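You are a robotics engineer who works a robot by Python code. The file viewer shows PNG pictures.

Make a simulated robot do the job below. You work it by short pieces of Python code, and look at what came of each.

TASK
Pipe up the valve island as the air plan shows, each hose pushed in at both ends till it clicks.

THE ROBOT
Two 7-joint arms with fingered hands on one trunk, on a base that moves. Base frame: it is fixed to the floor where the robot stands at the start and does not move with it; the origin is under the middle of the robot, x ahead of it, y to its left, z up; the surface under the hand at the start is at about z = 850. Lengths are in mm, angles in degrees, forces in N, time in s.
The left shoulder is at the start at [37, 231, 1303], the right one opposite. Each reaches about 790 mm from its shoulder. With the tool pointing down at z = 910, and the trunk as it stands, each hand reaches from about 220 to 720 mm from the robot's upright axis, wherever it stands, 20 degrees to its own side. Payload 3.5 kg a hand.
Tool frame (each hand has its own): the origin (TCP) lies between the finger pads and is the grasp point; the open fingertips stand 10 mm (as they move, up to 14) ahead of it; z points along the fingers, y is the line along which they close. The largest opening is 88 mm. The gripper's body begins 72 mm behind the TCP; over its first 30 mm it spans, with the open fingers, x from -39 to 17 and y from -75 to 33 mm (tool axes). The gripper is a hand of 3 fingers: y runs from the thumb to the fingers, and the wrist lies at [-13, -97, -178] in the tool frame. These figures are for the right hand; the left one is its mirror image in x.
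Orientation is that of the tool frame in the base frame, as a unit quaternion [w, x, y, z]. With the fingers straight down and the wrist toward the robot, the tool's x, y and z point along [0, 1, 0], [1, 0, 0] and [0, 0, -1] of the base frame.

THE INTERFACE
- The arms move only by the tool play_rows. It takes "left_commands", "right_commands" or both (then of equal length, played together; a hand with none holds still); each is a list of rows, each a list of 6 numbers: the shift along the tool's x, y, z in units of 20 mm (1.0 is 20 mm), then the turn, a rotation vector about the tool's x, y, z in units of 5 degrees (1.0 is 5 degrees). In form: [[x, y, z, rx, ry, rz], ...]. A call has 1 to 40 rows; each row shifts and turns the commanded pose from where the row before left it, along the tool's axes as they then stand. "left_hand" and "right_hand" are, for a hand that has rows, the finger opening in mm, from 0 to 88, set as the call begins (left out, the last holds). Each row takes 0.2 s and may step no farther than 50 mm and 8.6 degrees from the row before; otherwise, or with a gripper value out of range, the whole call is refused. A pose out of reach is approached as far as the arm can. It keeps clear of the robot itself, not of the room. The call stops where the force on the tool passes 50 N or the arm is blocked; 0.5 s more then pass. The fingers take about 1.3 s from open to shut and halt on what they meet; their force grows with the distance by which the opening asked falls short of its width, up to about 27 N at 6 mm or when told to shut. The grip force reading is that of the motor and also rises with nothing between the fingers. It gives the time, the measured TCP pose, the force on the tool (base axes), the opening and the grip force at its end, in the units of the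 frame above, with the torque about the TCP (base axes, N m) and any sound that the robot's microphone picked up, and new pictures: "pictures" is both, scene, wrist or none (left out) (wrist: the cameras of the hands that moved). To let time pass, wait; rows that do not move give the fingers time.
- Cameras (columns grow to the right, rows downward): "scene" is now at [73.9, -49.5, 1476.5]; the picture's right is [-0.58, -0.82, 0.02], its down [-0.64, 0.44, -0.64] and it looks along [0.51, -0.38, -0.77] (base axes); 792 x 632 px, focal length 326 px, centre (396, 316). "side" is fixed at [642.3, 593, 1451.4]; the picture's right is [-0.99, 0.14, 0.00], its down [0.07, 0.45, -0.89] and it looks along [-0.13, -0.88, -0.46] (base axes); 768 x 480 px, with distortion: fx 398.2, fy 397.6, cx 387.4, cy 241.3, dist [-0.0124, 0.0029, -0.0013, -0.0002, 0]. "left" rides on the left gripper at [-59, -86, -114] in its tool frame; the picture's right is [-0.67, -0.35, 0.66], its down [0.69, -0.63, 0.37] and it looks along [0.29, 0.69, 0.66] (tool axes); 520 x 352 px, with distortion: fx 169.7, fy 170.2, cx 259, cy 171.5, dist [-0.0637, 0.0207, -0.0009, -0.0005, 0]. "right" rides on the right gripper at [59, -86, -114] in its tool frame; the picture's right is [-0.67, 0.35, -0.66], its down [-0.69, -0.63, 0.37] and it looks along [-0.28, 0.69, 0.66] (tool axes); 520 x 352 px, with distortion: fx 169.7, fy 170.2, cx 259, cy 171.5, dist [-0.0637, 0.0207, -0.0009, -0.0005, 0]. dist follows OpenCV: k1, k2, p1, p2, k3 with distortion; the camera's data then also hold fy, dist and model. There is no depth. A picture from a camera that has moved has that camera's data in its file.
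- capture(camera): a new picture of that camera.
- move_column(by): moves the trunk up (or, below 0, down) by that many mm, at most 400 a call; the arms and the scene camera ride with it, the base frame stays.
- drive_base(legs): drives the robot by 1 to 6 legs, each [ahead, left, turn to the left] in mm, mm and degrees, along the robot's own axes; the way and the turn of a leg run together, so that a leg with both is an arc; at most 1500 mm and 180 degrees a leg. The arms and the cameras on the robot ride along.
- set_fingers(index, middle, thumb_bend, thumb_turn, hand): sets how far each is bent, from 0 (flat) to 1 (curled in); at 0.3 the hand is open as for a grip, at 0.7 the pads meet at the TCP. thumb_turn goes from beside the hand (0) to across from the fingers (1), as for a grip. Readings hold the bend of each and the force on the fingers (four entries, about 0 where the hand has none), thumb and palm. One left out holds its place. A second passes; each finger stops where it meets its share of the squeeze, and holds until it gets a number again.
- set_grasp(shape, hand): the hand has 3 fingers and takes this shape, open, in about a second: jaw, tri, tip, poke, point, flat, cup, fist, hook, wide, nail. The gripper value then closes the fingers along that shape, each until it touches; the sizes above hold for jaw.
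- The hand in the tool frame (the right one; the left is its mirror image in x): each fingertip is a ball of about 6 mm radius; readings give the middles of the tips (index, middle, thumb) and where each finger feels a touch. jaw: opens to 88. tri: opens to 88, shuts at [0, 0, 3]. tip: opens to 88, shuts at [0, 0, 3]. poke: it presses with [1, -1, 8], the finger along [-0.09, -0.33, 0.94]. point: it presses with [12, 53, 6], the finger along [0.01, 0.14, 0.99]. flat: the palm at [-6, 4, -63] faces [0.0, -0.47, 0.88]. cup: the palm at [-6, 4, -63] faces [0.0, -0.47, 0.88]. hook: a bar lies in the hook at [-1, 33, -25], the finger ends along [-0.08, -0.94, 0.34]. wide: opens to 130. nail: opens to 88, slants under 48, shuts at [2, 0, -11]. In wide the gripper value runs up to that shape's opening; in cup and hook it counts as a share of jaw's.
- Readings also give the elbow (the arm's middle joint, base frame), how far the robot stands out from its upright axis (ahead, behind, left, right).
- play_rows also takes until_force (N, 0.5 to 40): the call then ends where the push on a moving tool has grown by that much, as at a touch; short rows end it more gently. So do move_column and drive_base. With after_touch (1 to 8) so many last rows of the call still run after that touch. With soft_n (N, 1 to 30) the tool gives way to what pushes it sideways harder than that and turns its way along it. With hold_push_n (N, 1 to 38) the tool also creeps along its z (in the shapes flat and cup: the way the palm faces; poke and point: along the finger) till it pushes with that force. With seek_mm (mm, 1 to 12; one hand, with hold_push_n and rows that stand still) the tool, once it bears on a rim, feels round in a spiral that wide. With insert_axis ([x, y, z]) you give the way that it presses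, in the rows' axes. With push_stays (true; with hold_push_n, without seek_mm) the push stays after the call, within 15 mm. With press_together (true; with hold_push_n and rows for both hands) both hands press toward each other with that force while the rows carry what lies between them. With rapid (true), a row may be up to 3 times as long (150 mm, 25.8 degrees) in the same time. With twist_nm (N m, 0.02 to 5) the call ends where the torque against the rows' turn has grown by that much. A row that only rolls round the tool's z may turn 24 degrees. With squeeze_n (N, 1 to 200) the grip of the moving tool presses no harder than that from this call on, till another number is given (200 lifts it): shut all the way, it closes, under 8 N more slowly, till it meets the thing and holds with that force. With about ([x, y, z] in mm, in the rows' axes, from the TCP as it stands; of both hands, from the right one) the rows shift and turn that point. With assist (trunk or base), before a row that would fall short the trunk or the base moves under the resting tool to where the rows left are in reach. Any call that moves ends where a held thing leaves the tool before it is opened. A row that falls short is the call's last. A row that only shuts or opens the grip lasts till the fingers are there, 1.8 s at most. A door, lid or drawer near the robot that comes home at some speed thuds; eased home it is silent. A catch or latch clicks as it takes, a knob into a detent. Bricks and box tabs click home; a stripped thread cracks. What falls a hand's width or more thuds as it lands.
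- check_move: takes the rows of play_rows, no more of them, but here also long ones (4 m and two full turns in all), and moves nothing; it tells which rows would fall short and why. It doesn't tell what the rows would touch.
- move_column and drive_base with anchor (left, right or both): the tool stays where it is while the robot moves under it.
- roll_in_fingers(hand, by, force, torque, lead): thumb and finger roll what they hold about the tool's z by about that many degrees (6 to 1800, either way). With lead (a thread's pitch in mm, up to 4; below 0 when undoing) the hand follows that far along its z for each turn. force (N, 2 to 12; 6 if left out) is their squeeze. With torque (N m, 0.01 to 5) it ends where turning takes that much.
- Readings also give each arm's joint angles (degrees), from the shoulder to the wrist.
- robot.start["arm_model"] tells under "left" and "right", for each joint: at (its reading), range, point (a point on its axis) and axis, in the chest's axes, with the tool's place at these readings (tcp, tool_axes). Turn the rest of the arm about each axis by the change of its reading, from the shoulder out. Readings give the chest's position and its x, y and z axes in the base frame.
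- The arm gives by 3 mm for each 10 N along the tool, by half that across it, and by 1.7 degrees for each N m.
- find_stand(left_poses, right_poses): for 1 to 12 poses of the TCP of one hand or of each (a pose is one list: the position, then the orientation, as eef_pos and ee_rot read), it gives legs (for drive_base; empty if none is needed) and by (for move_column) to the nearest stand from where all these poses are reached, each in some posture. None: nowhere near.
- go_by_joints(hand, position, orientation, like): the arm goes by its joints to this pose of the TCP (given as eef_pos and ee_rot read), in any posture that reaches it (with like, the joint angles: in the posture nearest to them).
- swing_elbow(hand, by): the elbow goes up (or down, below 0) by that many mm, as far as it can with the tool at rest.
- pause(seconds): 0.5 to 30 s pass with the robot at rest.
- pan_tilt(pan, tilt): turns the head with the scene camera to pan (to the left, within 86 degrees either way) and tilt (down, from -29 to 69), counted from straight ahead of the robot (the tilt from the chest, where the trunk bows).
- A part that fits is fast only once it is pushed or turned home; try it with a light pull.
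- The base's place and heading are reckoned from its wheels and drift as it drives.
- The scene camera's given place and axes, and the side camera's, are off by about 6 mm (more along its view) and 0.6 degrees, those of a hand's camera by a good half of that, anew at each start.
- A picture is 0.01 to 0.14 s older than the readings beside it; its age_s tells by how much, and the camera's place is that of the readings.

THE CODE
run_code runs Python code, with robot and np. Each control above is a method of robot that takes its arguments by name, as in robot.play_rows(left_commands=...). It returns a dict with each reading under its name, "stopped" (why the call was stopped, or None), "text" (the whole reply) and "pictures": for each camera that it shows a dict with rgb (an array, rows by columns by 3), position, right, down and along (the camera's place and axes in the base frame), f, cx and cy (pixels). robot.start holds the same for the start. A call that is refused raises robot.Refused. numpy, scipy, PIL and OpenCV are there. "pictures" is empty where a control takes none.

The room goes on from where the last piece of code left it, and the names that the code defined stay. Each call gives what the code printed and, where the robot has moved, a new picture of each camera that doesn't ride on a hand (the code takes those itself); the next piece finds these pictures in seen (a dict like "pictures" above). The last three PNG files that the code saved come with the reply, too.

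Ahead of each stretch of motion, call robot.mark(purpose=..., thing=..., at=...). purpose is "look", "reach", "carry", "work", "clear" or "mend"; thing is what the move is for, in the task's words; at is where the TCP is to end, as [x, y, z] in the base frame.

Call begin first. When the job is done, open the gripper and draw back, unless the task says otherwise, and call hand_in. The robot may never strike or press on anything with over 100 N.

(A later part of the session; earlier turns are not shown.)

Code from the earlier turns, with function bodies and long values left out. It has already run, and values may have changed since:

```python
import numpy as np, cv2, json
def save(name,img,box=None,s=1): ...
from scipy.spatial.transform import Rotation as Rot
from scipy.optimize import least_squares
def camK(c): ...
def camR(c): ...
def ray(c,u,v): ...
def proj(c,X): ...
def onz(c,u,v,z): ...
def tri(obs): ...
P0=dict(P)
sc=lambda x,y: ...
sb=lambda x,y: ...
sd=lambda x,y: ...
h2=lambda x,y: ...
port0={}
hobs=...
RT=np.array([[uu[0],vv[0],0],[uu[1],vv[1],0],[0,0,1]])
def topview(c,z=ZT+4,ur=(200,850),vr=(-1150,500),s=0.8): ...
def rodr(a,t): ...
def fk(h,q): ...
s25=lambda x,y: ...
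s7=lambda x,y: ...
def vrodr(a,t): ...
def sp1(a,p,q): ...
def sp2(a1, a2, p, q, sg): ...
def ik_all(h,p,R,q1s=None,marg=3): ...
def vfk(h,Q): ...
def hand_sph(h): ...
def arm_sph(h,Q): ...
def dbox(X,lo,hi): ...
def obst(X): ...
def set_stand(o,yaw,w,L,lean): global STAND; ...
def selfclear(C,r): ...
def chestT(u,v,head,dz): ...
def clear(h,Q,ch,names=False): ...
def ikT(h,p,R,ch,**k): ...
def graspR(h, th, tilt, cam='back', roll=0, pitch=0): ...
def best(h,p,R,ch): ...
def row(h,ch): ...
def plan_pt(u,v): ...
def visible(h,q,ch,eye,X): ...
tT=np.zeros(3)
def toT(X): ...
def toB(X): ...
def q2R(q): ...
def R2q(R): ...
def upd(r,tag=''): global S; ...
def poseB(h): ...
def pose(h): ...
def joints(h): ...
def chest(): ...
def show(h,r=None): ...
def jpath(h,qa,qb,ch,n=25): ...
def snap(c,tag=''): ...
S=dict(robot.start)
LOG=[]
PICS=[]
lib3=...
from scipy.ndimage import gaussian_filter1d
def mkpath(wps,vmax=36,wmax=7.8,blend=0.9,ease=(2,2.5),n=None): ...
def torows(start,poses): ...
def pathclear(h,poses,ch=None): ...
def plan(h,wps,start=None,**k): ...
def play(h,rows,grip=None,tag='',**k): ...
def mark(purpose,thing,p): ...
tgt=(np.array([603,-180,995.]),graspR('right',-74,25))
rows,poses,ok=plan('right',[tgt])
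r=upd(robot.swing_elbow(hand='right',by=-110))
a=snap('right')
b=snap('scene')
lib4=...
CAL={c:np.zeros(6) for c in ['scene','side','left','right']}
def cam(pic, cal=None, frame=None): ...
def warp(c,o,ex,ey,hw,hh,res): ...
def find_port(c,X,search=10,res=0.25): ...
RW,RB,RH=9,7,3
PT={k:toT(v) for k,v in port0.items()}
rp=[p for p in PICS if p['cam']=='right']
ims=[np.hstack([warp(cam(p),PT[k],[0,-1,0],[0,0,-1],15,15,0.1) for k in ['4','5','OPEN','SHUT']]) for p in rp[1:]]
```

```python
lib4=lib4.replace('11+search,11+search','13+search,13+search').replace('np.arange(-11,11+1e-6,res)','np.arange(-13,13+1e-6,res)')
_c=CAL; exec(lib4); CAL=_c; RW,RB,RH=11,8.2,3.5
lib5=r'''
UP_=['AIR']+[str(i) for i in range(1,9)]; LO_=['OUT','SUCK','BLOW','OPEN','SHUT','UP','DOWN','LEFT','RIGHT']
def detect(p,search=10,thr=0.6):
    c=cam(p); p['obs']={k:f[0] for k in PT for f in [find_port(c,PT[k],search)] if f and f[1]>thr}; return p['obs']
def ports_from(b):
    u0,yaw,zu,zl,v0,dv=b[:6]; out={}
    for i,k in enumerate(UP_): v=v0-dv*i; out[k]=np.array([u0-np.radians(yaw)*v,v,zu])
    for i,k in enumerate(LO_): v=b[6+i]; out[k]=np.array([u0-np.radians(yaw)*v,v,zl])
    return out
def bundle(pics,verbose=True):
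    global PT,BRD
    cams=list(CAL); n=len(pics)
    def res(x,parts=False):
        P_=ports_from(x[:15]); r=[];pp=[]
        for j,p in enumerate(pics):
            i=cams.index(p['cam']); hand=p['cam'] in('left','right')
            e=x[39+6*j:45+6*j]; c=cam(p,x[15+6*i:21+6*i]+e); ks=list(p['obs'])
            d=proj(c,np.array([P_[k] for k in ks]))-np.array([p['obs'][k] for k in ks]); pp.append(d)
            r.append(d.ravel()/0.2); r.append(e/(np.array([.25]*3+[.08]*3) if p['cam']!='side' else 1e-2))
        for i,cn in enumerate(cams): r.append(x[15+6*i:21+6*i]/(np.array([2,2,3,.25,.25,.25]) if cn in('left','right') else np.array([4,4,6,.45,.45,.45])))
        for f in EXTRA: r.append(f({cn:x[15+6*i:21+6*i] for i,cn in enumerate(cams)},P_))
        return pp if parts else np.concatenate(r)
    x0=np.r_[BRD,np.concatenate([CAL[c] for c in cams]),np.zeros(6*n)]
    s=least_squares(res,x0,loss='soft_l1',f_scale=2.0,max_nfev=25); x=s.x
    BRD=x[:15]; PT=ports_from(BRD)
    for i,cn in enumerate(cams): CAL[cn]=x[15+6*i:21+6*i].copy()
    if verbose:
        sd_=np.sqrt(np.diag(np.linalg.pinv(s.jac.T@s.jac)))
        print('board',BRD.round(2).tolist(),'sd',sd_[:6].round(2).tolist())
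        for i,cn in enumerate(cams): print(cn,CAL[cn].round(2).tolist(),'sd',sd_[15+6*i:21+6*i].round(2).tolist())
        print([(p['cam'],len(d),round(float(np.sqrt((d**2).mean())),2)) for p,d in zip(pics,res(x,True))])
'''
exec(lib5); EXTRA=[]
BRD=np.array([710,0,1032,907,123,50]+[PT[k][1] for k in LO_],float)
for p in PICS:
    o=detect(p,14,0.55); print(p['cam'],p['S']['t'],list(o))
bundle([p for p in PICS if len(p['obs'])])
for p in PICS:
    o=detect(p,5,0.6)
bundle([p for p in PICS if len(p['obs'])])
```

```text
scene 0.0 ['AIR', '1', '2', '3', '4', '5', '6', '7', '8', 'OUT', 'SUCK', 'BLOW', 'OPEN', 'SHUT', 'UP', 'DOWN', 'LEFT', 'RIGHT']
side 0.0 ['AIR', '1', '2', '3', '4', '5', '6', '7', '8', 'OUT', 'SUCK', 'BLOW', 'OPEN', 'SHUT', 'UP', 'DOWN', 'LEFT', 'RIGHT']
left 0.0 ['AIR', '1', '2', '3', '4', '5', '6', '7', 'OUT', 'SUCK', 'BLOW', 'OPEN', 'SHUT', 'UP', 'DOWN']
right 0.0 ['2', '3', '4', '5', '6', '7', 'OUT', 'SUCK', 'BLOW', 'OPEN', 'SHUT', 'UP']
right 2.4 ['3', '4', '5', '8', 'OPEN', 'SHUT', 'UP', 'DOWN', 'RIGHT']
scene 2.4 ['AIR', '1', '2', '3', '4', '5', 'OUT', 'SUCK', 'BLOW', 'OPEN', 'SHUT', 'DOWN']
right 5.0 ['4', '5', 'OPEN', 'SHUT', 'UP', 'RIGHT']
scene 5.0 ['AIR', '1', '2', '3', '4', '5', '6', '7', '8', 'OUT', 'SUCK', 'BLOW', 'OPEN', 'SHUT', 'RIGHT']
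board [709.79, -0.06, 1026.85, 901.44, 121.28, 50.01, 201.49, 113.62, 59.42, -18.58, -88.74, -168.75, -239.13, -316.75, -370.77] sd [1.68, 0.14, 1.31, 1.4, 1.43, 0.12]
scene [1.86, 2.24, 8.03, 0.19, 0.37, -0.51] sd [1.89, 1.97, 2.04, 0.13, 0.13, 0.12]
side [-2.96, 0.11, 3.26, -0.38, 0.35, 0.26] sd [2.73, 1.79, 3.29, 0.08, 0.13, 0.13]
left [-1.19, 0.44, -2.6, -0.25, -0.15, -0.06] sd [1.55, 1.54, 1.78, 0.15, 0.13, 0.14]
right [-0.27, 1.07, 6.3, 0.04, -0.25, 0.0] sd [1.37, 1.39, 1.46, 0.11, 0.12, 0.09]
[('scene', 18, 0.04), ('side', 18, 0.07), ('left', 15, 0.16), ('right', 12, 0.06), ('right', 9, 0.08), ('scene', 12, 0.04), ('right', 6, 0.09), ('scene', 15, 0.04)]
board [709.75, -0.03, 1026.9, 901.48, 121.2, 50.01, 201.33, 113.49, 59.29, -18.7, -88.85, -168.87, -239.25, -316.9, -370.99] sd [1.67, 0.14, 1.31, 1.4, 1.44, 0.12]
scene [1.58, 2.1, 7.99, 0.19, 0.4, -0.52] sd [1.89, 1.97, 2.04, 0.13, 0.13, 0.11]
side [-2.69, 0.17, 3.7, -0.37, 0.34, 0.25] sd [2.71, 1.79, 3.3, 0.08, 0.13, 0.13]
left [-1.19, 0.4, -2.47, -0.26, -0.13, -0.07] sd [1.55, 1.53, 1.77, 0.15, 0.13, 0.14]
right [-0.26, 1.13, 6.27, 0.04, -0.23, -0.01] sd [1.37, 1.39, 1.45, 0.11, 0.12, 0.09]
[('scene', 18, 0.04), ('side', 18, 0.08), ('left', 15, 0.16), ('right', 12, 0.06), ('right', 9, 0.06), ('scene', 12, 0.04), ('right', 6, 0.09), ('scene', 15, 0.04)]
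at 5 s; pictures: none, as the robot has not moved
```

```python
lib6=r'''
COL={'blue':(30,70,190),'yellow':(235,215,40),'red':(200,30,30),'green':(45,140,40),'purple':(115,45,160),'teal':(25,140,130),'pink':(240,160,180),'white':None,'grey':None}
def scal(img,col):
    f=img.astype(np.float32)
    if COL[col] is None: return np.log(f.mean(2)+25)
    d=np.array(COL[col],np.float32); d-=d.mean(); d/=np.linalg.norm(d)
    return (f@d)/(f.mean(2)+45)*3
def dirv(th,ph): th,ph=np.radians([th,ph]); return np.array([np.cos(th)*np.cos(ph),np.sin(th)*np.cos(ph),np.sin(ph)])
def outline(c,C,a,r,s0,s1,ns=10,ne=7):
    # silhouette points of a cylinder: sides, then the two end arcs; returns pixels, outward normals, kind
    e=c['position']-C; ep=e-(e@a)*a; D=np.linalg.norm(ep); n1=ep/D; n2=np.cross(a,n1); al=np.arccos(r/D); X=[];kind=[];T=[]
    for sg in (1,-1):
        o=r*(np.cos(al)*n1+sg*np.sin(al)*n2)
        for s in np.linspace(s0+1.5,s1-1.5,ns): X.append(C+o+s*a); T.append(a); kind.append(0)
    for s,k,out in ((s0,1,-1),(s1,2,1)):
        near=(e@a-s)*out>0   # this end face is seen: its far arc is the outline
        for b in np.linspace(-1.15,1.15,ne):
            o=(-1 if near else 1)*np.cos(b)*n1+np.sin(b)*n2; X.append(C+s*a+r*o); T.append(np.cross(a,o)); kind.append(k)
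    X=np.array(X); p=proj(c,X); t=proj(c,X+0.1*np.array(T))-p; n=np.c_[t[:,1],-t[:,0]]; n/=np.linalg.norm(n,axis=1)[:,None]
    pc=proj(c,C+a*(s0+s1)/2)[0]; n*=np.sign(((p-pc)*n).sum(1))[:,None]
    return p,n,np.array(kind)
from scipy.ndimage import map_coordinates
def edges(F,p,n,w):
    s=np.arange(-w,w+.01,.2); XY=p[:,None]+s[None,:,None]*n[:,None]
    v=map_coordinates(F,[XY[...,1],XY[...,0]],order=1,mode='nearest'); g=-gaussian_filter1d(v,2.5,axis=1,order=1,mode='nearest')*5
    i=(g*np.exp(-.5*(s/(w*.9))**2)).argmax(1); return s[i],g[np.arange(len(p)),i]
def fit_plug(cams,col,x0,sig,dims=None,ws=(4,3,2,1.5),skip=None,fitdims=False):
    # x=(u,v,z,theta,pitch); sig prior widths
    x0=np.array(x0,float); x=np.r_[x0,dims or (RS,LS)]; xp=x.copy(); sg=np.r_[sig,(2,3) if fitdims else (1e-3,1e-3)]
    Fs=[scal(c['rgb'],col) for c in cams]
    for w in ws:
        tg=[]
        for c,F in zip(cams,Fs):
            p,n,k=outline(c,x[:3],dirv(*x[3:5]),x[5],-x[6]/2,x[6]/2); s,g=edges(F,p,n,w)
            wt=np.clip(g/max(np.percentile(g,70),1e-6),0,1)*(g>0.03)
            wt[k==1]*=0.3
            if skip is not None: wt*=skip(c,p,k)
            tg.append((p+s[:,None]*n,n,wt))
        def res(y):
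            r=[(y-xp)/sg]
            for c,(q,n,wt) in zip(cams,tg):
                p,_,_=outline(c,y[:3],dirv(*y[3:5]),y[5],-y[6]/2,y[6]/2); r.append(((p-q)*n).sum(1)*wt/0.4)
            return np.concatenate(r)
        x=least_squares(res,x,loss='cauchy',f_scale=1.5,max_nfev=20).x
    return x
def overlay(c,xs,half=40,size=500,center=None,extra=()):
    C=np.array(xs[0][:3]) if center is None else np.array(center); pc=proj(c,C)[0]; hp=half*c['f']/((C-c['position'])@c['along']); s=size/(2*hp)
    M=np.array([[s,0,size/2-s*pc[0]],[0,s,size/2-s*pc[1]]]); im=cv2.warpAffine(c['rgb'],M,(size,size),flags=cv2.INTER_CUBIC)
    im=(255*(im/255.)**0.75).astype(np.uint8)
    f=lambda p:(int(round((s*p[0]+M[0,2])*16)),int(round((s*p[1]+M[1,2])*16)))
    for x in xs:
        a=dirv(*x[3:5]); r,L=(x[5],x[6]) if len(x)>5 else (RS,LS)
        for p in outline(c,np.array(x[:3]),a,r,-L/2,L/2)[0]: cv2.circle(im,f(p),24,(255,255,0),-1,cv2.LINE_AA,4)
        p,_,k=outline(c,np.array(x[:3]),a,RTIP,L/2,L/2+LT,5,5)
        for q in p[k!=1]: cv2.circle(im,f(q),20,(255,60,60),-1,cv2.LINE_AA,4)
    for X,r in extra:
        p=proj(c,X)[0]; cv2.circle(im,f(p),int(16*s*r*c['f']/((X-c['position'])@c['along'])),(0,255,255),1,cv2.LINE_AA,4)
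    return im
'''
exec(lib6); RS,LS,RTIP,LT=6.3,28,3,15
rp=[p for p in PICS if p['cam']=='right']; sp=[p for p in PICS if p['cam']=='scene']; sdp=P0['side']
ims=[]
for k in ['purpleA','purpleB']:
    X,e=tri([(cam(P0[c]),*uv) for c,uv in hobs[k].items()]); print(k,X,e)
    x=fit_plug([cam(p) for p in rp[1:]+[P0['scene'],P0['left'],sdp]],'purple',[*X,-72,0],[4,4,4,6,3],fitdims=True); print(x.round(2).tolist())
    ims.append(np.hstack([overlay(cam(p),[x],35,400) for p in rp[1:]+[P0['scene']]]))
save('a.png',np.vstack(ims))
ims=[]
for k,col,th in [('pinkA','pink',-132),('whiteA','white',-92),('greenA','green',70)]:
    X,e=tri([(cam(P0[c]),*uv) for c,uv in hobs[k].items()]); print(k,X,e)
    x=fit_plug([cam(p) for p in [P0['right'],P0['scene'],sdp]],col,[*X,th,0],[4,4,4,6,3],fitdims=True); print(x.round(2).tolist())
    ims.append(np.hstack([overlay(cam(p),[x],35,400) for p in [P0['right'],P0['scene'],sdp]]))
save('b.png',np.vstack(ims))
```

```text
purpleA [ 613.2 -194.1  857.8] [[0.7, 0.3], [-0.1, -0.4], [-1.7, 0.6]]
[614.21, -194.45, 856.04, -72.92, 0.44, 7.45, 25.54]
purpleB [ 584.7 -199.7  856.1] [[0.2, 0.5], [-0.0, -0.3], [-0.9, -0.1]]
[584.15, -197.93, 856.62, -69.4, 0.31, 7.55, 24.96]
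pinkA [411.6 -70.7 859.4] [[0.7, 0.3], [-0.8, -0.3], [-1.1, -0.4], [-0.5, 0.1]]
[414.22, -69.39, 856.84, -135.45, -2.46, 8.65, 29.27]
whiteA [ 341.4 -341.7  857.4] [[0.2, 0.1], [-0.4, -0.2], [-1.0, 0.3]]
[342.79, -343.23, 855.52, -93.26, 0.67, 7.0, 24.31]
greenA [412.4  78.8 858.3] [[-0.0, 0.4], [-0.4, -0.1], [-1.5, -0.9], [0.1, -0.5]]
[414.27, 79.55, 855.45, 65.46, -0.71, 7.44, 27.36]
at 5 s; pictures: a.png, b.png
```

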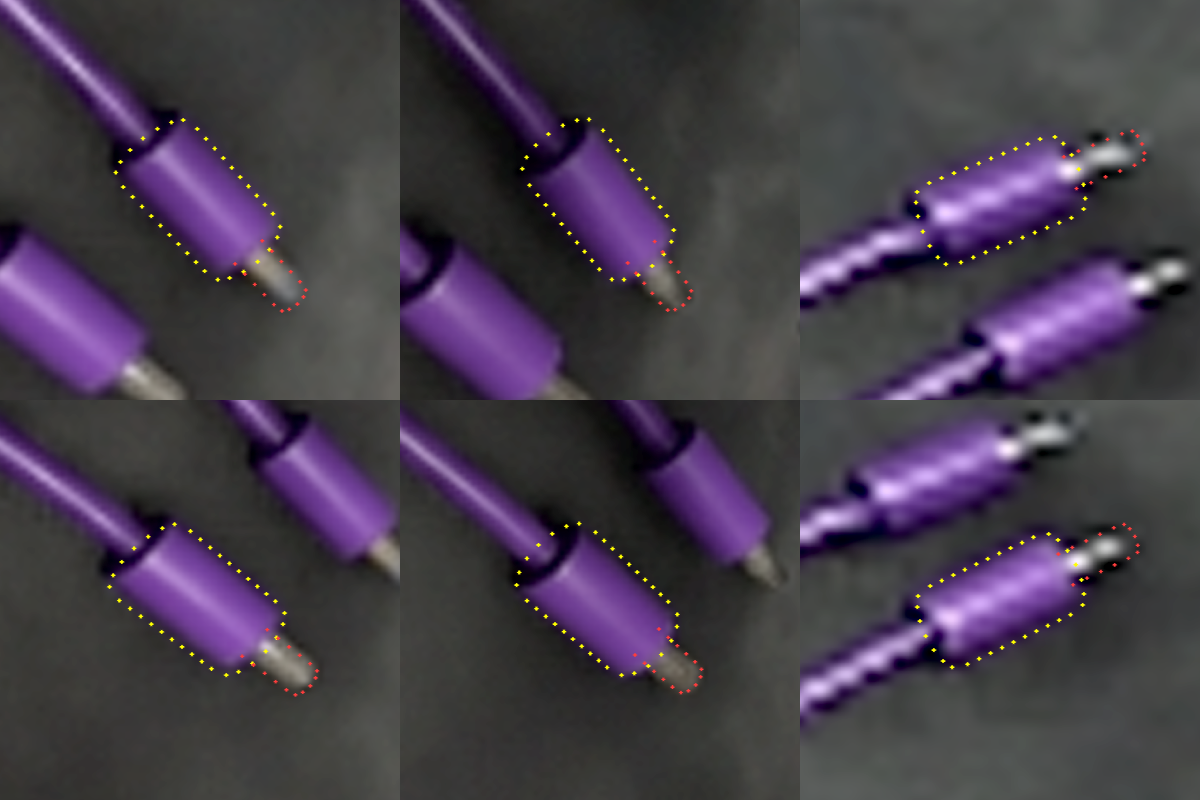

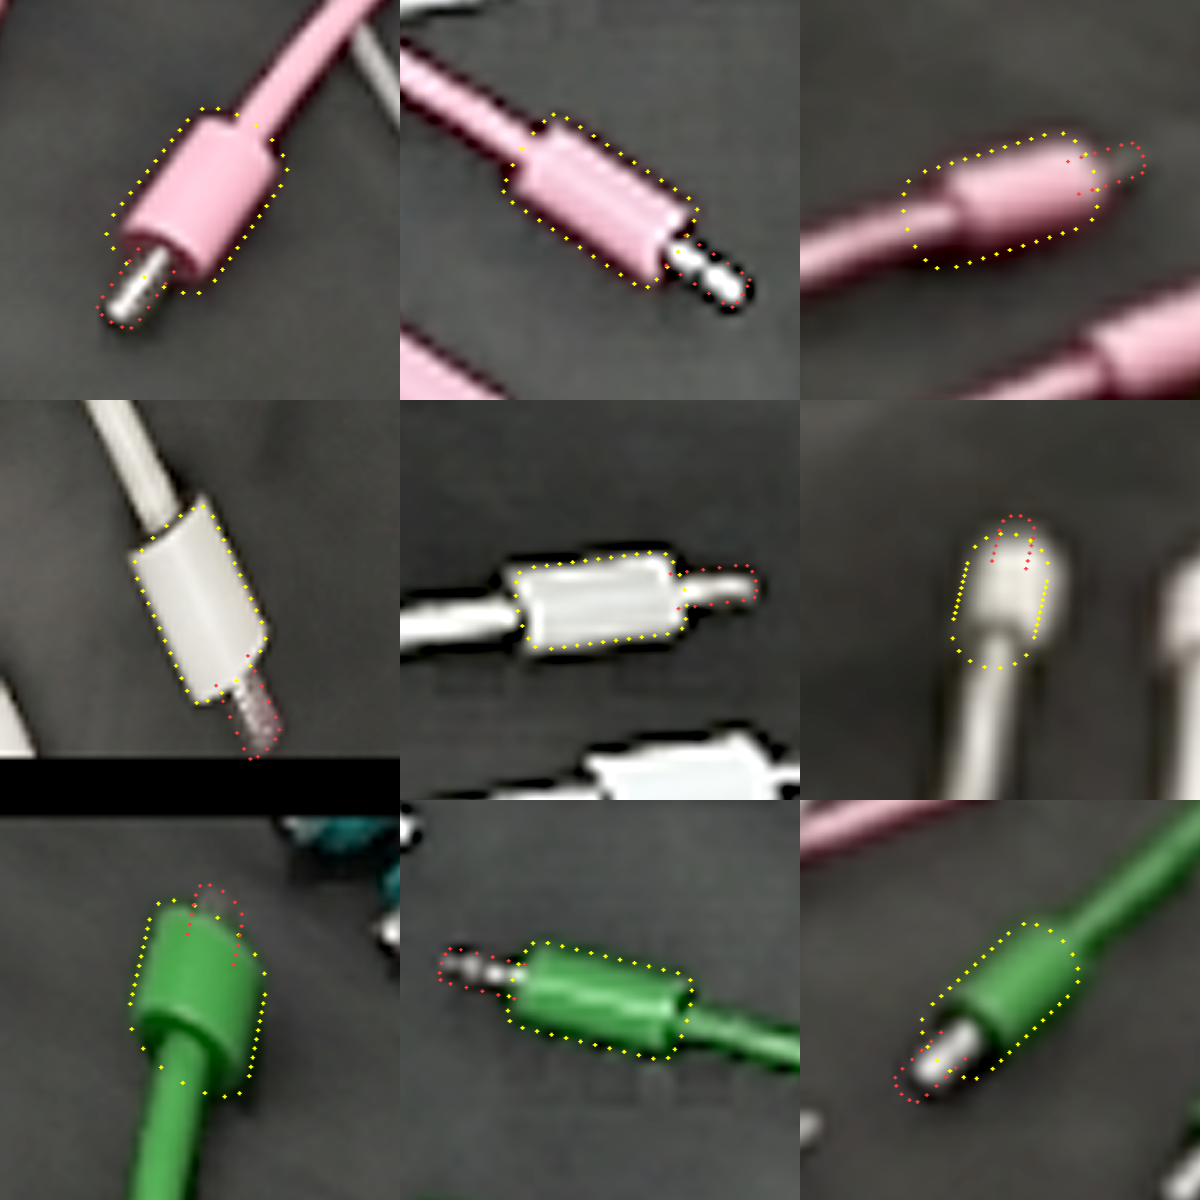

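```python
ZT=850; RS,LS,RTIP,LT=7,26,2.75,15
print([l[1]['right_fingertips'] for l in LOG])
s5=[p for p in PICS if p['cam']=='scene'][-1]; rp=[p for p in PICS if p['cam']=='right']
z4=lambda x,y:(470+x/4-.375,150+y/4-.375); y4=lambda x,y:(460+x/4-.375,180+y/4-.375); r25=lambda x,y:(x/2.5-.3,y/2.5-.3); s7=lambda x,y:(390+x/7-.43,90+y/7-.43)
for n,o in {'TL':[(s5,z4(174,172)),(P0['scene'],y4(145,198)),(P0['side'],s7(227,528))],'TR':[(s5,z4(952,81)),(P0['scene'],y4(868,86)),(P0['side'],s7(300,335))],
 'BL':[(P0['scene'],y4(148,768)),(P0['side'],s7(545,1112)),(P0['right'],h2(427,544))],'BR':[(s5,z4(806,657)),(P0['scene'],y4(775,612))],
 'base back left':[(P0['side'],s7(120,1085)),(rp[1],r25(463,691)),(rp[2],r25(539,720))],'support back left':[(P0['side'],s7(165,1012)),(rp[1],r25(510,787)),(rp[2],r25(583,822))]}.items():
    X,e=tri([(cam(p),*uv) for p,uv in o]); print(n,X,e)
print('BR on table',onz(cam(s5),*z4(806,657),853),'base back right',onz(cam(P0['side']),*s7(212,760),853))
print('red',[tri([(cam(P0['side']),*sd(*a)),(cam(rp[1]),*r25(*b))]) for a,b in [((594,371),(660,817)),((627,367),(650,872))]])
print('table',[onz(cam(P0['scene']),*p,ZT) for p in [(111,529),(193,259),(500,452),(703,317)]],[onz(cam(P0['side']),*p,ZT) for p in [(168,393),(527,478),(517,192),(370,180)]])
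for k in ['greyA','greyB']:
    X,e=tri([(cam(P0[c]),*uv) for c,uv in hobs[k].items()]); print(k,X,e)
```

```text
[[[5.1, 18.9, 4.7], [-8.5, 19.1, 2.1], [-0.1, -19.4, 2.9]], [[5.1, 19.4, 3.2], [-8.5, 19.1, 2.1], [-0.1, -19.4, 2.9]], [[5.1, 19.4, 3.2], [-8.5, 19.1, 2.1], [-0.1, -19.4, 2.9]]]
TL [ 547.3 -306.1 1115.6] [[0.1, -0.4], [-0.0, -0.0], [0.1, 0.2]]
TR [ 590.3 -739.5 1104. ] [[-1.3, 2.0], [-0.5, 1.6], [-0.5, -1.7]]
BL [ 395.6 -318.5  857. ] [[0.1, -0.8], [0.1, 0.2], [-0.9, 0.4]]
BR [ 422.5 -724.6  866. ] [[0.3, 0.4], [-0.3, -0.4]]
base back left [ 585.4 -298.6  855.5] [[-0.1, -0.0], [-0.2, 0.3], [0.1, -0.2]]
support back left [ 584.1 -388.   851.4] [[-0.3, -0.4], [-0.4, 0.2], [-0.8, 0.2]]
BR on table [ 431.2 -742.1  853. ] base back right [ 623.4 -715.1  853. ]
red [(array([ 698.5, -638.2,  850.9]), [[-0.0, 0.3], [0.4, 0.3]]), (array([ 656.6, -650.3,  855.9]), [[-0.1, 0.4], [0.5, 0.5]])]
table [array([241.7, 390.6, 850. ]), array([893. , 387.2, 850. ]), array([ 236.3, -261. ,  850. ]), array([ 451.6, -906.5,  850. ])] [array([891.1, 394.8, 850. ]), array([242.8, 388.4, 850. ]), array([ 235.8, -901.5,  850. ]), array([ 892.6, -890.7,  850. ])]
greyA [ 487.5 -167.8  858.8] [[-0.3, 0.0], [-0.1, -0.2], [-0.3, 0.3]]
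greyB [ 470.9 -163.8  859.5] [[-0.2, -0.1], [-0.2, -0.3], [-0.6, 0.4]]
at 5 s; pictures: none, as the robot has not moved
```

```python
lib7=r'''
def obst(X):
    D={}
    D['table']=dbox(X,[238,-905,790],[893,392,ZT]); D['plate']=dbox(X,[770,-445,ZT],[784,282,1142])
    D['island']=dbox(X,[710,-311,998],[772,153,1092]); D['sol']=dbox(X,[722,-300,1085],[765,92,1130]); D['low']=dbox(X,[710,-400,ZT],[772,240,970])
    D['wall']=905-X[...,0]
    o=STAND['o']; Y=(X-o)@STAND['R']
    D['sbase']=dbox(Y,[0,-STAND['w'],-3],[192,0,3])
    Yp=Y@STAND['Rp']; D['plan']=dbox(Yp,[-1,-STAND['w'],0],[5,0,STAND['L']])
    D['ssup']=np.maximum(np.maximum(dbox(Y,[0,-STAND['w']+85,0],[185,-85,235]),-Yp[...,0]),(Y[...,0]-185)*0.97+Y[...,2]*0.22)
    return D
'''
exec(lib7); set_stand([395.5,-318,853],5.3,427,303,30.0)
HS=np.array([[-13,-97,-178,48],[-13,-75,-149,38],[-13,-53,-120,33],[-11,-30,-88,27],[-8,-5,-65,20],[-3,22,-50,18],[-3,25,-27,15],[-3,-38,-60,17],[0,-28,-30,11],[62,-93,-121,25],[30,-80,-125,13]],float)
ch=chest()
for roll in (0,30,45,60,75,90):
    R=graspR('right',0,20,'back',-roll); out=[]
    for du in (45,18):
        p=PT['RIGHT']-[du,0,0]; b=best('right',p,R,ch); out.append((pathclear('right',[(p,R)])[0],None if not b else (round(b['arm']),b['q'].round().tolist(),b['n'])))
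    print(roll,(R@[-13,-97,-178]).round(),out)
for head,v in ((-40,-150),(-50,-220)):
  ch=chestT(15,v,head,-60)
  for roll in (-15,0,15,30):
    R=graspR('left',0,20,'back',-roll); out=[]
    for du in (45,18):
        p=PT['RIGHT']-[du,0,0]; b=best('left',p,R,ch); out.append((pathclear('left',[(p,R)],ch)[0],None if not b else (round(b['arm']),b['q'].round().tolist(),b['n'])))
    print('L',roll,(R@[13,-97,-178]).round(),out)
  for th,t,roll in ((-70,20,0),(-62,25,0),(-62,25,8),(-62,25,-8)):
    R=graspR('left',th,t,'back',roll); p=np.array([582,-193,859.]); b=best('left',p,R,ch); hs=hand_sph('left'); X=hs[:,:3]@R.T+p
    print('  pick',th,t,roll,(obst(X)['island']-hs[:,3]).min().round(),(obst(X)['low']-hs[:,3]).min().round(),None if not b else (round(b['arm']),b['q'].round().tolist(),b['n']))
```

```text
0 [-49. -97. 172.] [((-23, 'ssup', 9), (-26, [45.0, 80.0, -71.0, 43.0, -41.0, 72.0, 33.0], 0)), ((3, 'ssup', 9), (-30, [49.0, 55.0, 45.0, 14.0, 73.0, -106.0, -95.0], 0))]
30 [-49.   2. 197.] [((-10, 'ssup', 9), (-5, [93.0, 37.0, 144.0, 67.0, -71.0, -68.0, -147.0], 0)), ((10, 'low', 6), (4, [89.0, 39.0, 143.0, 56.0, -74.0, -69.0, -139.0], 0))]
45 [-49.  53. 190.] [((-6, 'ssup', 9), (2, [65.0, 13.0, 91.0, 73.0, 102.0, 95.0, 1.0], 0)), ((10, 'low', 6), (17, [89.0, 28.0, 136.0, 62.0, -77.0, -58.0, -139.0], 16))]
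60 [-49. 100. 170.] [((25, 'ssup', 9), (34, [73.0, 7.0, 103.0, 74.0, -51.0, -69.0, -131.0], 30)), ((10, 'low', 6), (47, [73.0, 12.0, 103.0, 64.0, -56.0, -68.0, -126.0], 26))]
75 [-49. 141. 138.] [((19, 'table', 6), (62, [41.0, 11.0, 48.0, 71.0, -18.0, -94.0, -95.0], 30)), ((10, 'low', 6), (59, [45.0, 15.0, 48.0, 61.0, 106.0, 91.0, 34.0], 26))]
90 [-49. 172.  97.] [((11, 'table', 5), (63, [37.0, 13.0, 37.0, 65.0, 97.0, 91.0, 41.0], 31)), ((10, 'low', 6), (58, [53.0, 8.0, 67.0, 54.0, 78.0, 70.0, 47.0], 30))]
L -15 [-49.  49. 191.] [((18, 'plan', 0), (9, [65.0, 39.0, -60.0, 55.0, -129.0, 64.0, 132.0], 0)), ((10, 'low', 6), (29, [73.0, 37.0, -77.0, 42.0, -107.0, 55.0, 126.0], 16))]
L 0 [-49.  97. 172.] [((34, 'plan', 0), (43, [53.0, 42.0, -46.0, 64.0, -130.0, 54.0, 133.0], 29)), ((10, 'low', 6), (47, [49.0, 27.0, -12.0, 54.0, 66.0, -69.0, -33.0], 31))]
L 15 [-49. 138. 141.] [((37, 'low', 6), (74, [37.0, 27.0, -8.0, 68.0, 70.0, -59.0, -38.0], 53)), ((10, 'low', 6), (56, [45.0, 8.0, 29.0, 59.0, 54.0, -75.0, -56.0], 41))]
L 30 [-49. 170. 100.] [((37, 'low', 6), (73, [33.0, 33.0, -16.0, 67.0, -107.0, 37.0, 104.0], 42)), ((10, 'low', 6), (58, [41.0, 8.0, 32.0, 58.0, 70.0, -69.0, -69.0], 44))]
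  pick -70 20 0 5.0 33.0 (41, [77.0, 3.0, 118.0, 70.0, 61.0, 143.0, -66.0], 32)
  pick -62 25 0 24.0 43.0 (52, [25.0, 53.0, -21.0, 77.0, -107.0, 92.0, 35.0], 35)
  pick -62 25 8 45.0 67.0 (73, [21.0, 46.0, -10.0, 83.0, 113.0, -100.0, -83.0], 46)
  pick -62 25 -8 4.0 18.0 (41, [25.0, 32.0, 11.0, 68.0, 123.0, -128.0, -76.0], 31)
L -15 [-49.  49. 191.] [((18, 'plan', 0), (14, [41.0, 64.0, -43.0, 84.0, -135.0, 68.0, 139.0], 33)), ((10, 'low', 6), (35, [49.0, 66.0, -55.0, 77.0, -124.0, 60.0, 137.0], 34))]
L 0 [-49.  97. 172.] [((34, 'plan', 0), (45, [25.0, 60.0, -23.0, 88.0, -134.0, 58.0, 135.0], 39)), ((10, 'low', 6), (48, [29.0, 21.0, 26.0, 81.0, 60.0, -95.0, -36.0], 40))]
L 15 [-49. 138. 141.] [((37, 'low', 6), (66, [17.0, 61.0, -20.0, 89.0, -116.0, 37.0, 133.0], 43)), ((10, 'low', 6), (57, [29.0, 13.0, 41.0, 82.0, 65.0, -92.0, -50.0], 36))]
L 30 [-49. 170. 100.] [((37, 'low', 6), (71, [9.0, 51.0, -8.0, 86.0, -93.0, 31.0, 107.0], 40)), ((10, 'low', 6), (53, [33.0, 6.0, 59.0, 79.0, 74.0, -95.0, -63.0], 40))]
  pick -70 20 0 5.0 33.0 (40, [5.0, 43.0, 20.0, 82.0, 132.0, -136.0, -74.0], 28)
  pick -62 25 0 24.0 43.0 (60, [1.0, 39.0, 26.0, 87.0, 126.0, -128.0, -76.0], 34)
  pick -62 25 8 45.0 67.0 (78, [-3.0, 42.0, 21.0, 94.0, 118.0, -117.0, -81.0], 46)
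  pick -62 25 -8 4.0 18.0 (42, [5.0, 36.0, 30.0, 79.0, 135.0, -140.0, -70.0], 35)
at 5 s; pictures: none, as the robot has not moved
```

```python
def tipsT(Sx,h):
    p=toT(Sx[h+'_eef_pos']); R=RT.T@q2R(Sx[h+'_ee_rot']); return np.array(Sx[h+'_fingertips'])@R.T+p,p,R
def tipview(p,h,half=45,size=600,g=0.5,xs=()):
    c=cam(p); T,pp,R=tipsT(p['S'],h); c=dict(c); c['rgb']=(255*(c['rgb']/255.)**(g/0.75)).astype(np.uint8)
    pc=proj(c,pp)[0]; im=overlay(c,list(xs),half,size,center=pp); hp=half*c['f']/((pp-c['position'])@c['along']); s=size/(2*hp)
    for t in T:
        e=t-c['position']; e/=np.linalg.norm(e); n1=np.cross(e,[0,0,1]); n1/=np.linalg.norm(n1); n2=np.cross(e,n1); an=np.linspace(0,2*np.pi,24,endpoint=False)
        for q in proj(c,t+6*(np.cos(an)[:,None]*n1+np.sin(an)[:,None]*n2)): cv2.circle(im,tuple(int(16*x) for x in (q-pc)*s+size/2),18,(0,255,255),-1,cv2.LINE_AA,4)
    return im
save('a.png',np.hstack([tipview(p,'right') for p in rp[1:]]))
save('b.png',np.hstack([tipview(P0['right'],'right',85),tipview(P0['left'],'left',85)]))
def fit_table(pics,col,u,v,th,sig=(4,4,1,6,1),**k): return fit_plug([cam(p) for p in pics],col,[u,v,ZT+7,th,0],sig,**k)
xa=fit_table(rp[1:],'purple',614,-194,-73); xb=fit_table(rp[1:],'purple',584,-198,-70); print(xa,xb)
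ch=chest(); Q=ikT('right',np.array([612,-190,859.]),graspR('right',-73,20),ch,q1s=np.arange(5,40,1.5)); a,b,s=clear('right',Q,ch)
for q,aa,ss in zip(Q,a,s):
    if q[5]<0 and ss>40: print(q.round(),round(aa),round(ss),(fk('right',q)[2][3]@ch[1].T+ch[0]).round())
```

```text
[ 614.5 -194.6  855.5  -72.7    0.2    7.    26. ] [ 584.4 -198.1  855.9  -69.8    0.2    7.    26. ]
[ 14.  23.   8. 101.  29. -91.  27.] 41 142 [ 251. -277.  946.]
[ 16.  15.  15. 101.  24. -91.  18.] 30 105 [ 243. -241.  935.]
[ 17.  10.  20. 101.  21. -91.  12.] 26 81 [ 239. -215.  931.]
[ 18.   6.  24. 101.  19. -90.   7.] 25 61 [ 237. -195.  930.]
[ 20.   3.  27. 101.  16. -89.   3.] 26 45 [ 236. -178.  931.]
[ 14.  41.  -8. 101.  38. -89.  45.] 40 215 [ 279. -345.  992.]
[ 16.  48. -15. 101.  41. -86.  52.] 34 237 [ 293. -365. 1016.]
[ 17.  52. -20. 101.  42. -85.  56.] 31 250 [ 302. -375. 1033.]
[ 18.  56. -24. 101.  43. -83.  59.] 30 259 [ 310. -382. 1047.]
[ 20.  58. -27. 101.  44. -82.  61.] 29 266 [ 316. -386. 1059.]
[ 22.  60. -30. 102.  44. -81.  64.] 28 270 [ 321. -389. 1069.]
[ 23.  62. -33. 102.  45. -80.  66.] 28 271 [ 326. -391. 1079.]
[ 24.  64. -36. 102.  45. -79.  67.] 28 271 [ 330. -393. 1087.]
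[ 26.  65. -39. 102.  46. -78.  69.] 28 271 [ 334. -393. 1095.]
[ 28.  67. -41. 102.  46. -77.  70.] 28 271 [ 338. -394. 1102.]
[ 29.  68. -44. 102.  46. -76.  72.] 28 271 [ 341. -394. 1109.]
[ 30.  69. -46. 102.  46. -75.  73.] 28 271 [ 345. -394. 1115.]
[ 32.  70. -49. 102.  46. -74.  74.] 28 271 [ 348. -394. 1121.]
[ 34.  71. -51. 102.  46. -74.  75.] 29 271 [ 350. -394. 1127.]
[ 35.  71. -53. 102.  46. -73.  76.] 29 271 [ 353. -393. 1132.]
[ 36.  72. -56. 102.  47. -72.  77.] 29 271 [ 356. -392. 1137.]
[ 38.  73. -58. 102.  47. -72.  78.] 29 271 [ 358. -392. 1142.]
[ 40.  73. -60. 102.  47. -71.  79.] 30 271 [ 360. -391. 1147.]
at 5 s; pictures: a.png, b.png
```

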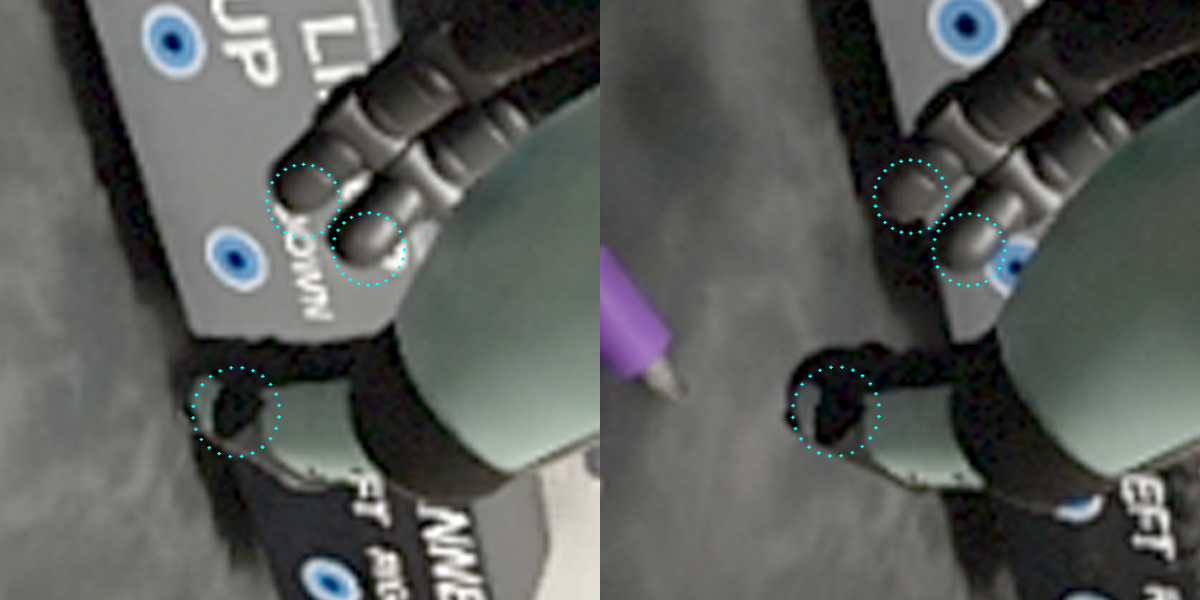

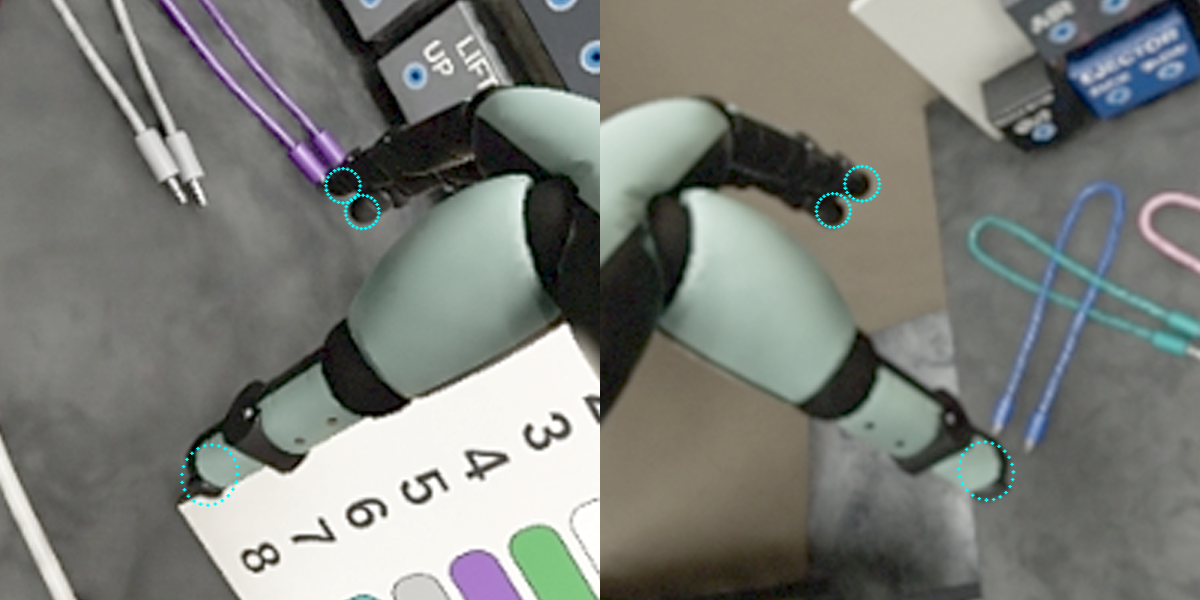

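```python
TILT=20
def grasp_pose(h,x,cfg='back',tilt=None,back=5,dz=3.8,side=0,dth=0,roll=0):
    a=dirv(x[3],0); left=np.array([-a[1],a[0],0]); R=graspR(h,x[3]+dth,tilt or TILT,cfg,roll)
    return np.array([x[0],x[1],ZT+7+dz])-back*a+side*left,R
gp,gR=grasp_pose('right',xa,side=0.8)
rows,poses,ok=plan('right',[(gp+[0,0,30],gR),(gp+[0,0,16],gR)],vmax=22)
if ok:
    mark('reach','purple hose end',gp)
    r=play('right',rows,grip=21); print('target',gp+[0,0,16],S['right_fingertips'])
    a=snap('right'); detect(a,5); xa2=fit_table([a],'purple',*xa[[0,1,3]],sig=(3,3,.3,4,.5)); xb2=fit_table([a],'purple',*xb[[0,1,3]],sig=(3,3,.3,4,.5)); print(xa2,xb2,list(a['obs']))
    print(tipsT(S,'right')[0])
    save('a.png',tipview(a,'right',50,800,0.6,[xa2,xb2])); save('b.png',a['rgb'],None,2)
```

```text
5 rows; every row is in reach | hand clearance ((38, 'table', 6), (38, 'table', 6))
right T [ 612.8 -189.1  879.1] q [ 15.  28.   4. 104.  34. -97.  33.] elbow [ 263. -298.  957.] F [-0.2  0.7  0.1] w 22.4 gf 0.0 t 6.9
   {"right joints allow a turn about the tool's z of": [140.0, -270.0]}
target [ 613.8 -189.6  876.8] [[5.2, 16.0, 2.7], [-9.3, 16.1, 3.0], [0.1, -16.8, 1.6]]
[ 615.7 -197.7  857.   -72.5    0.     7.    26. ] [ 584.3 -196.2  857.   -69.4    0.     7.    26. ] ['5', '6', 'SHUT', 'LEFT', 'RIGHT']
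[[ 627.  -180.7  874.8]
 [ 631.  -193.8  879.5]
 [ 596.8 -194.5  877.5]]
at 7 s; pictures: scene, side, a.png, b.png
```

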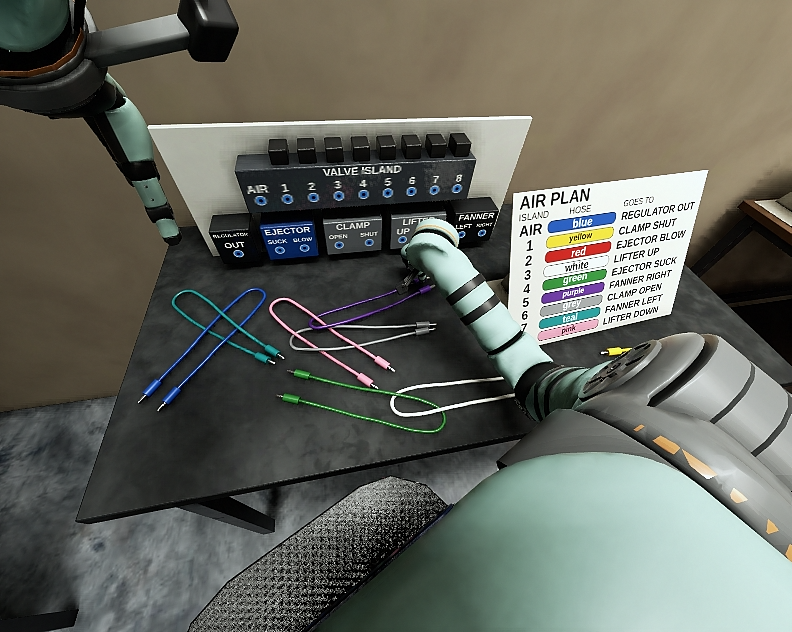

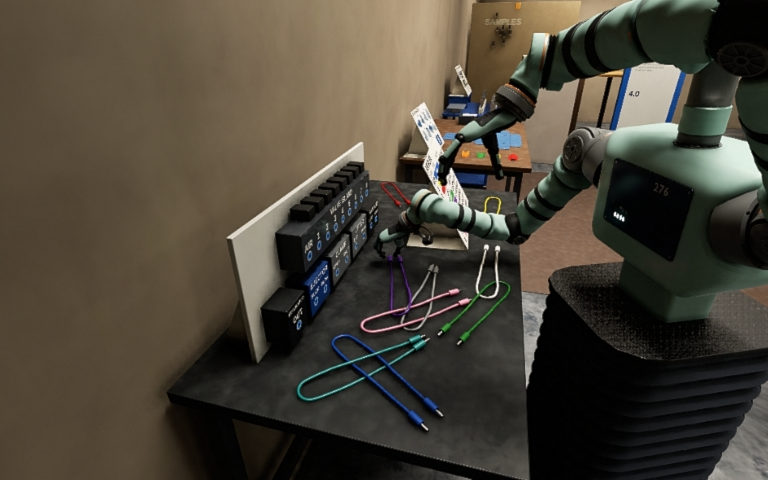

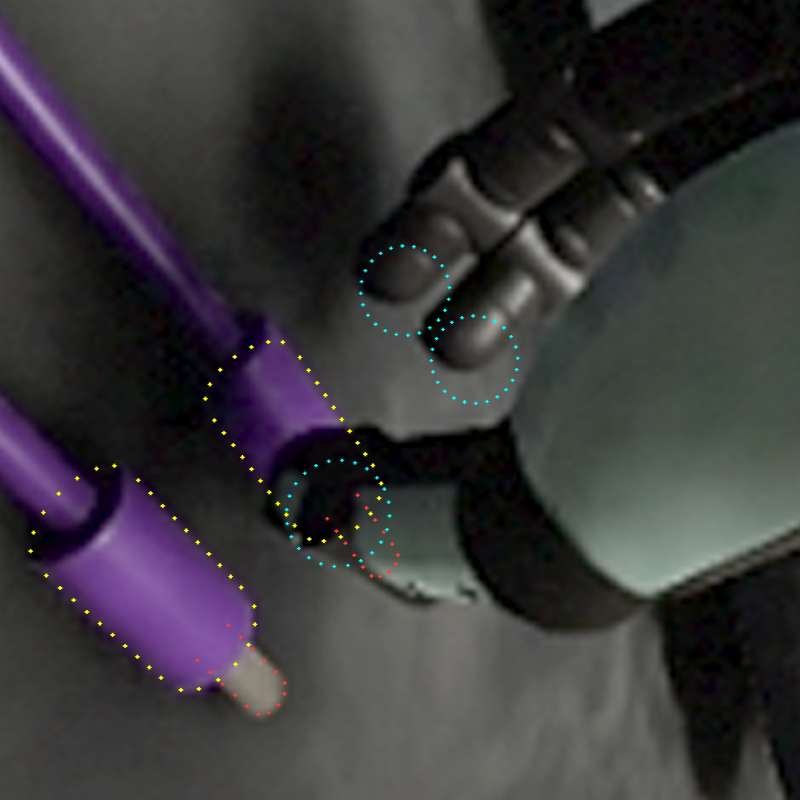

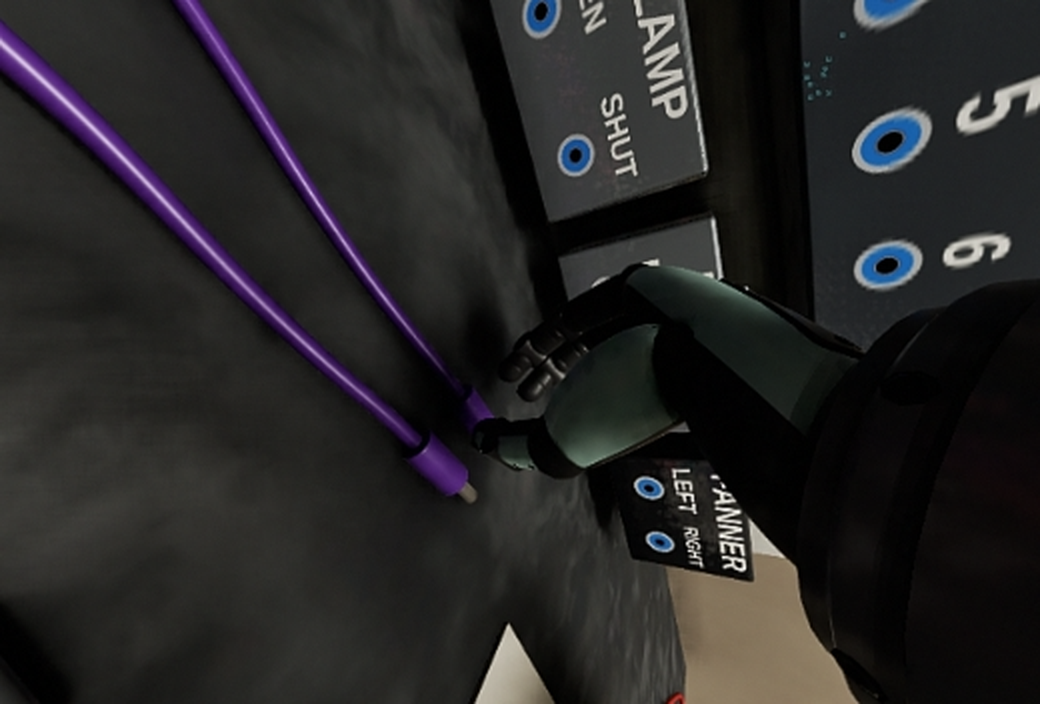

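```python
gp,gR=grasp_pose('right',[614.8,-194.8,857,-72.6],side=0.8)
p,R=pose('right')
poses=[(np.r_[gp[:2],p[2]-5],gR)]+[(np.r_[gp[:2],z],gR) for z in np.r_[p[2]-10,p[2]-14,np.arange(p[2]-16,gp[2]-4.1,-1.5)]]
rows=torows((p,R),poses)+[list(gR.T@[0,0,0.8]/20)+[0,0,0]]
mark('reach','purple hose end',gp)
r=play('right',rows,until_force=2.5,after_touch=1); print(r['text'].split('\n')[0],S['right_finger forces'],tipsT(S,'right')[0])
a=snap('right'); save('a.png',tipview(a,'right',50,800,0.6,[xa,xb]))
```

```text
right T [ 615.  -189.   863.7] q [ 14.  28.   4. 102.  33. -92.  32.] elbow [ 263. -302.  957.] F [ 0.7  0.5 -0.2] w 22.8 gf 0.1 t 9.4
   {"right joints allow a turn about the tool's z of": [140.0, -270.0], 'a touch in row 7; it went on from row 9': ''}
t: 9.4 [0.0, 0.2, 0.0, 0.0, 0.0, 0.0] [[ 630.1 -179.5  859.4]
 [ 633.3 -193.5  864. ]
 [ 599.1 -194.5  862.2]]
at 9 s; pictures: scene, side, a.png
```

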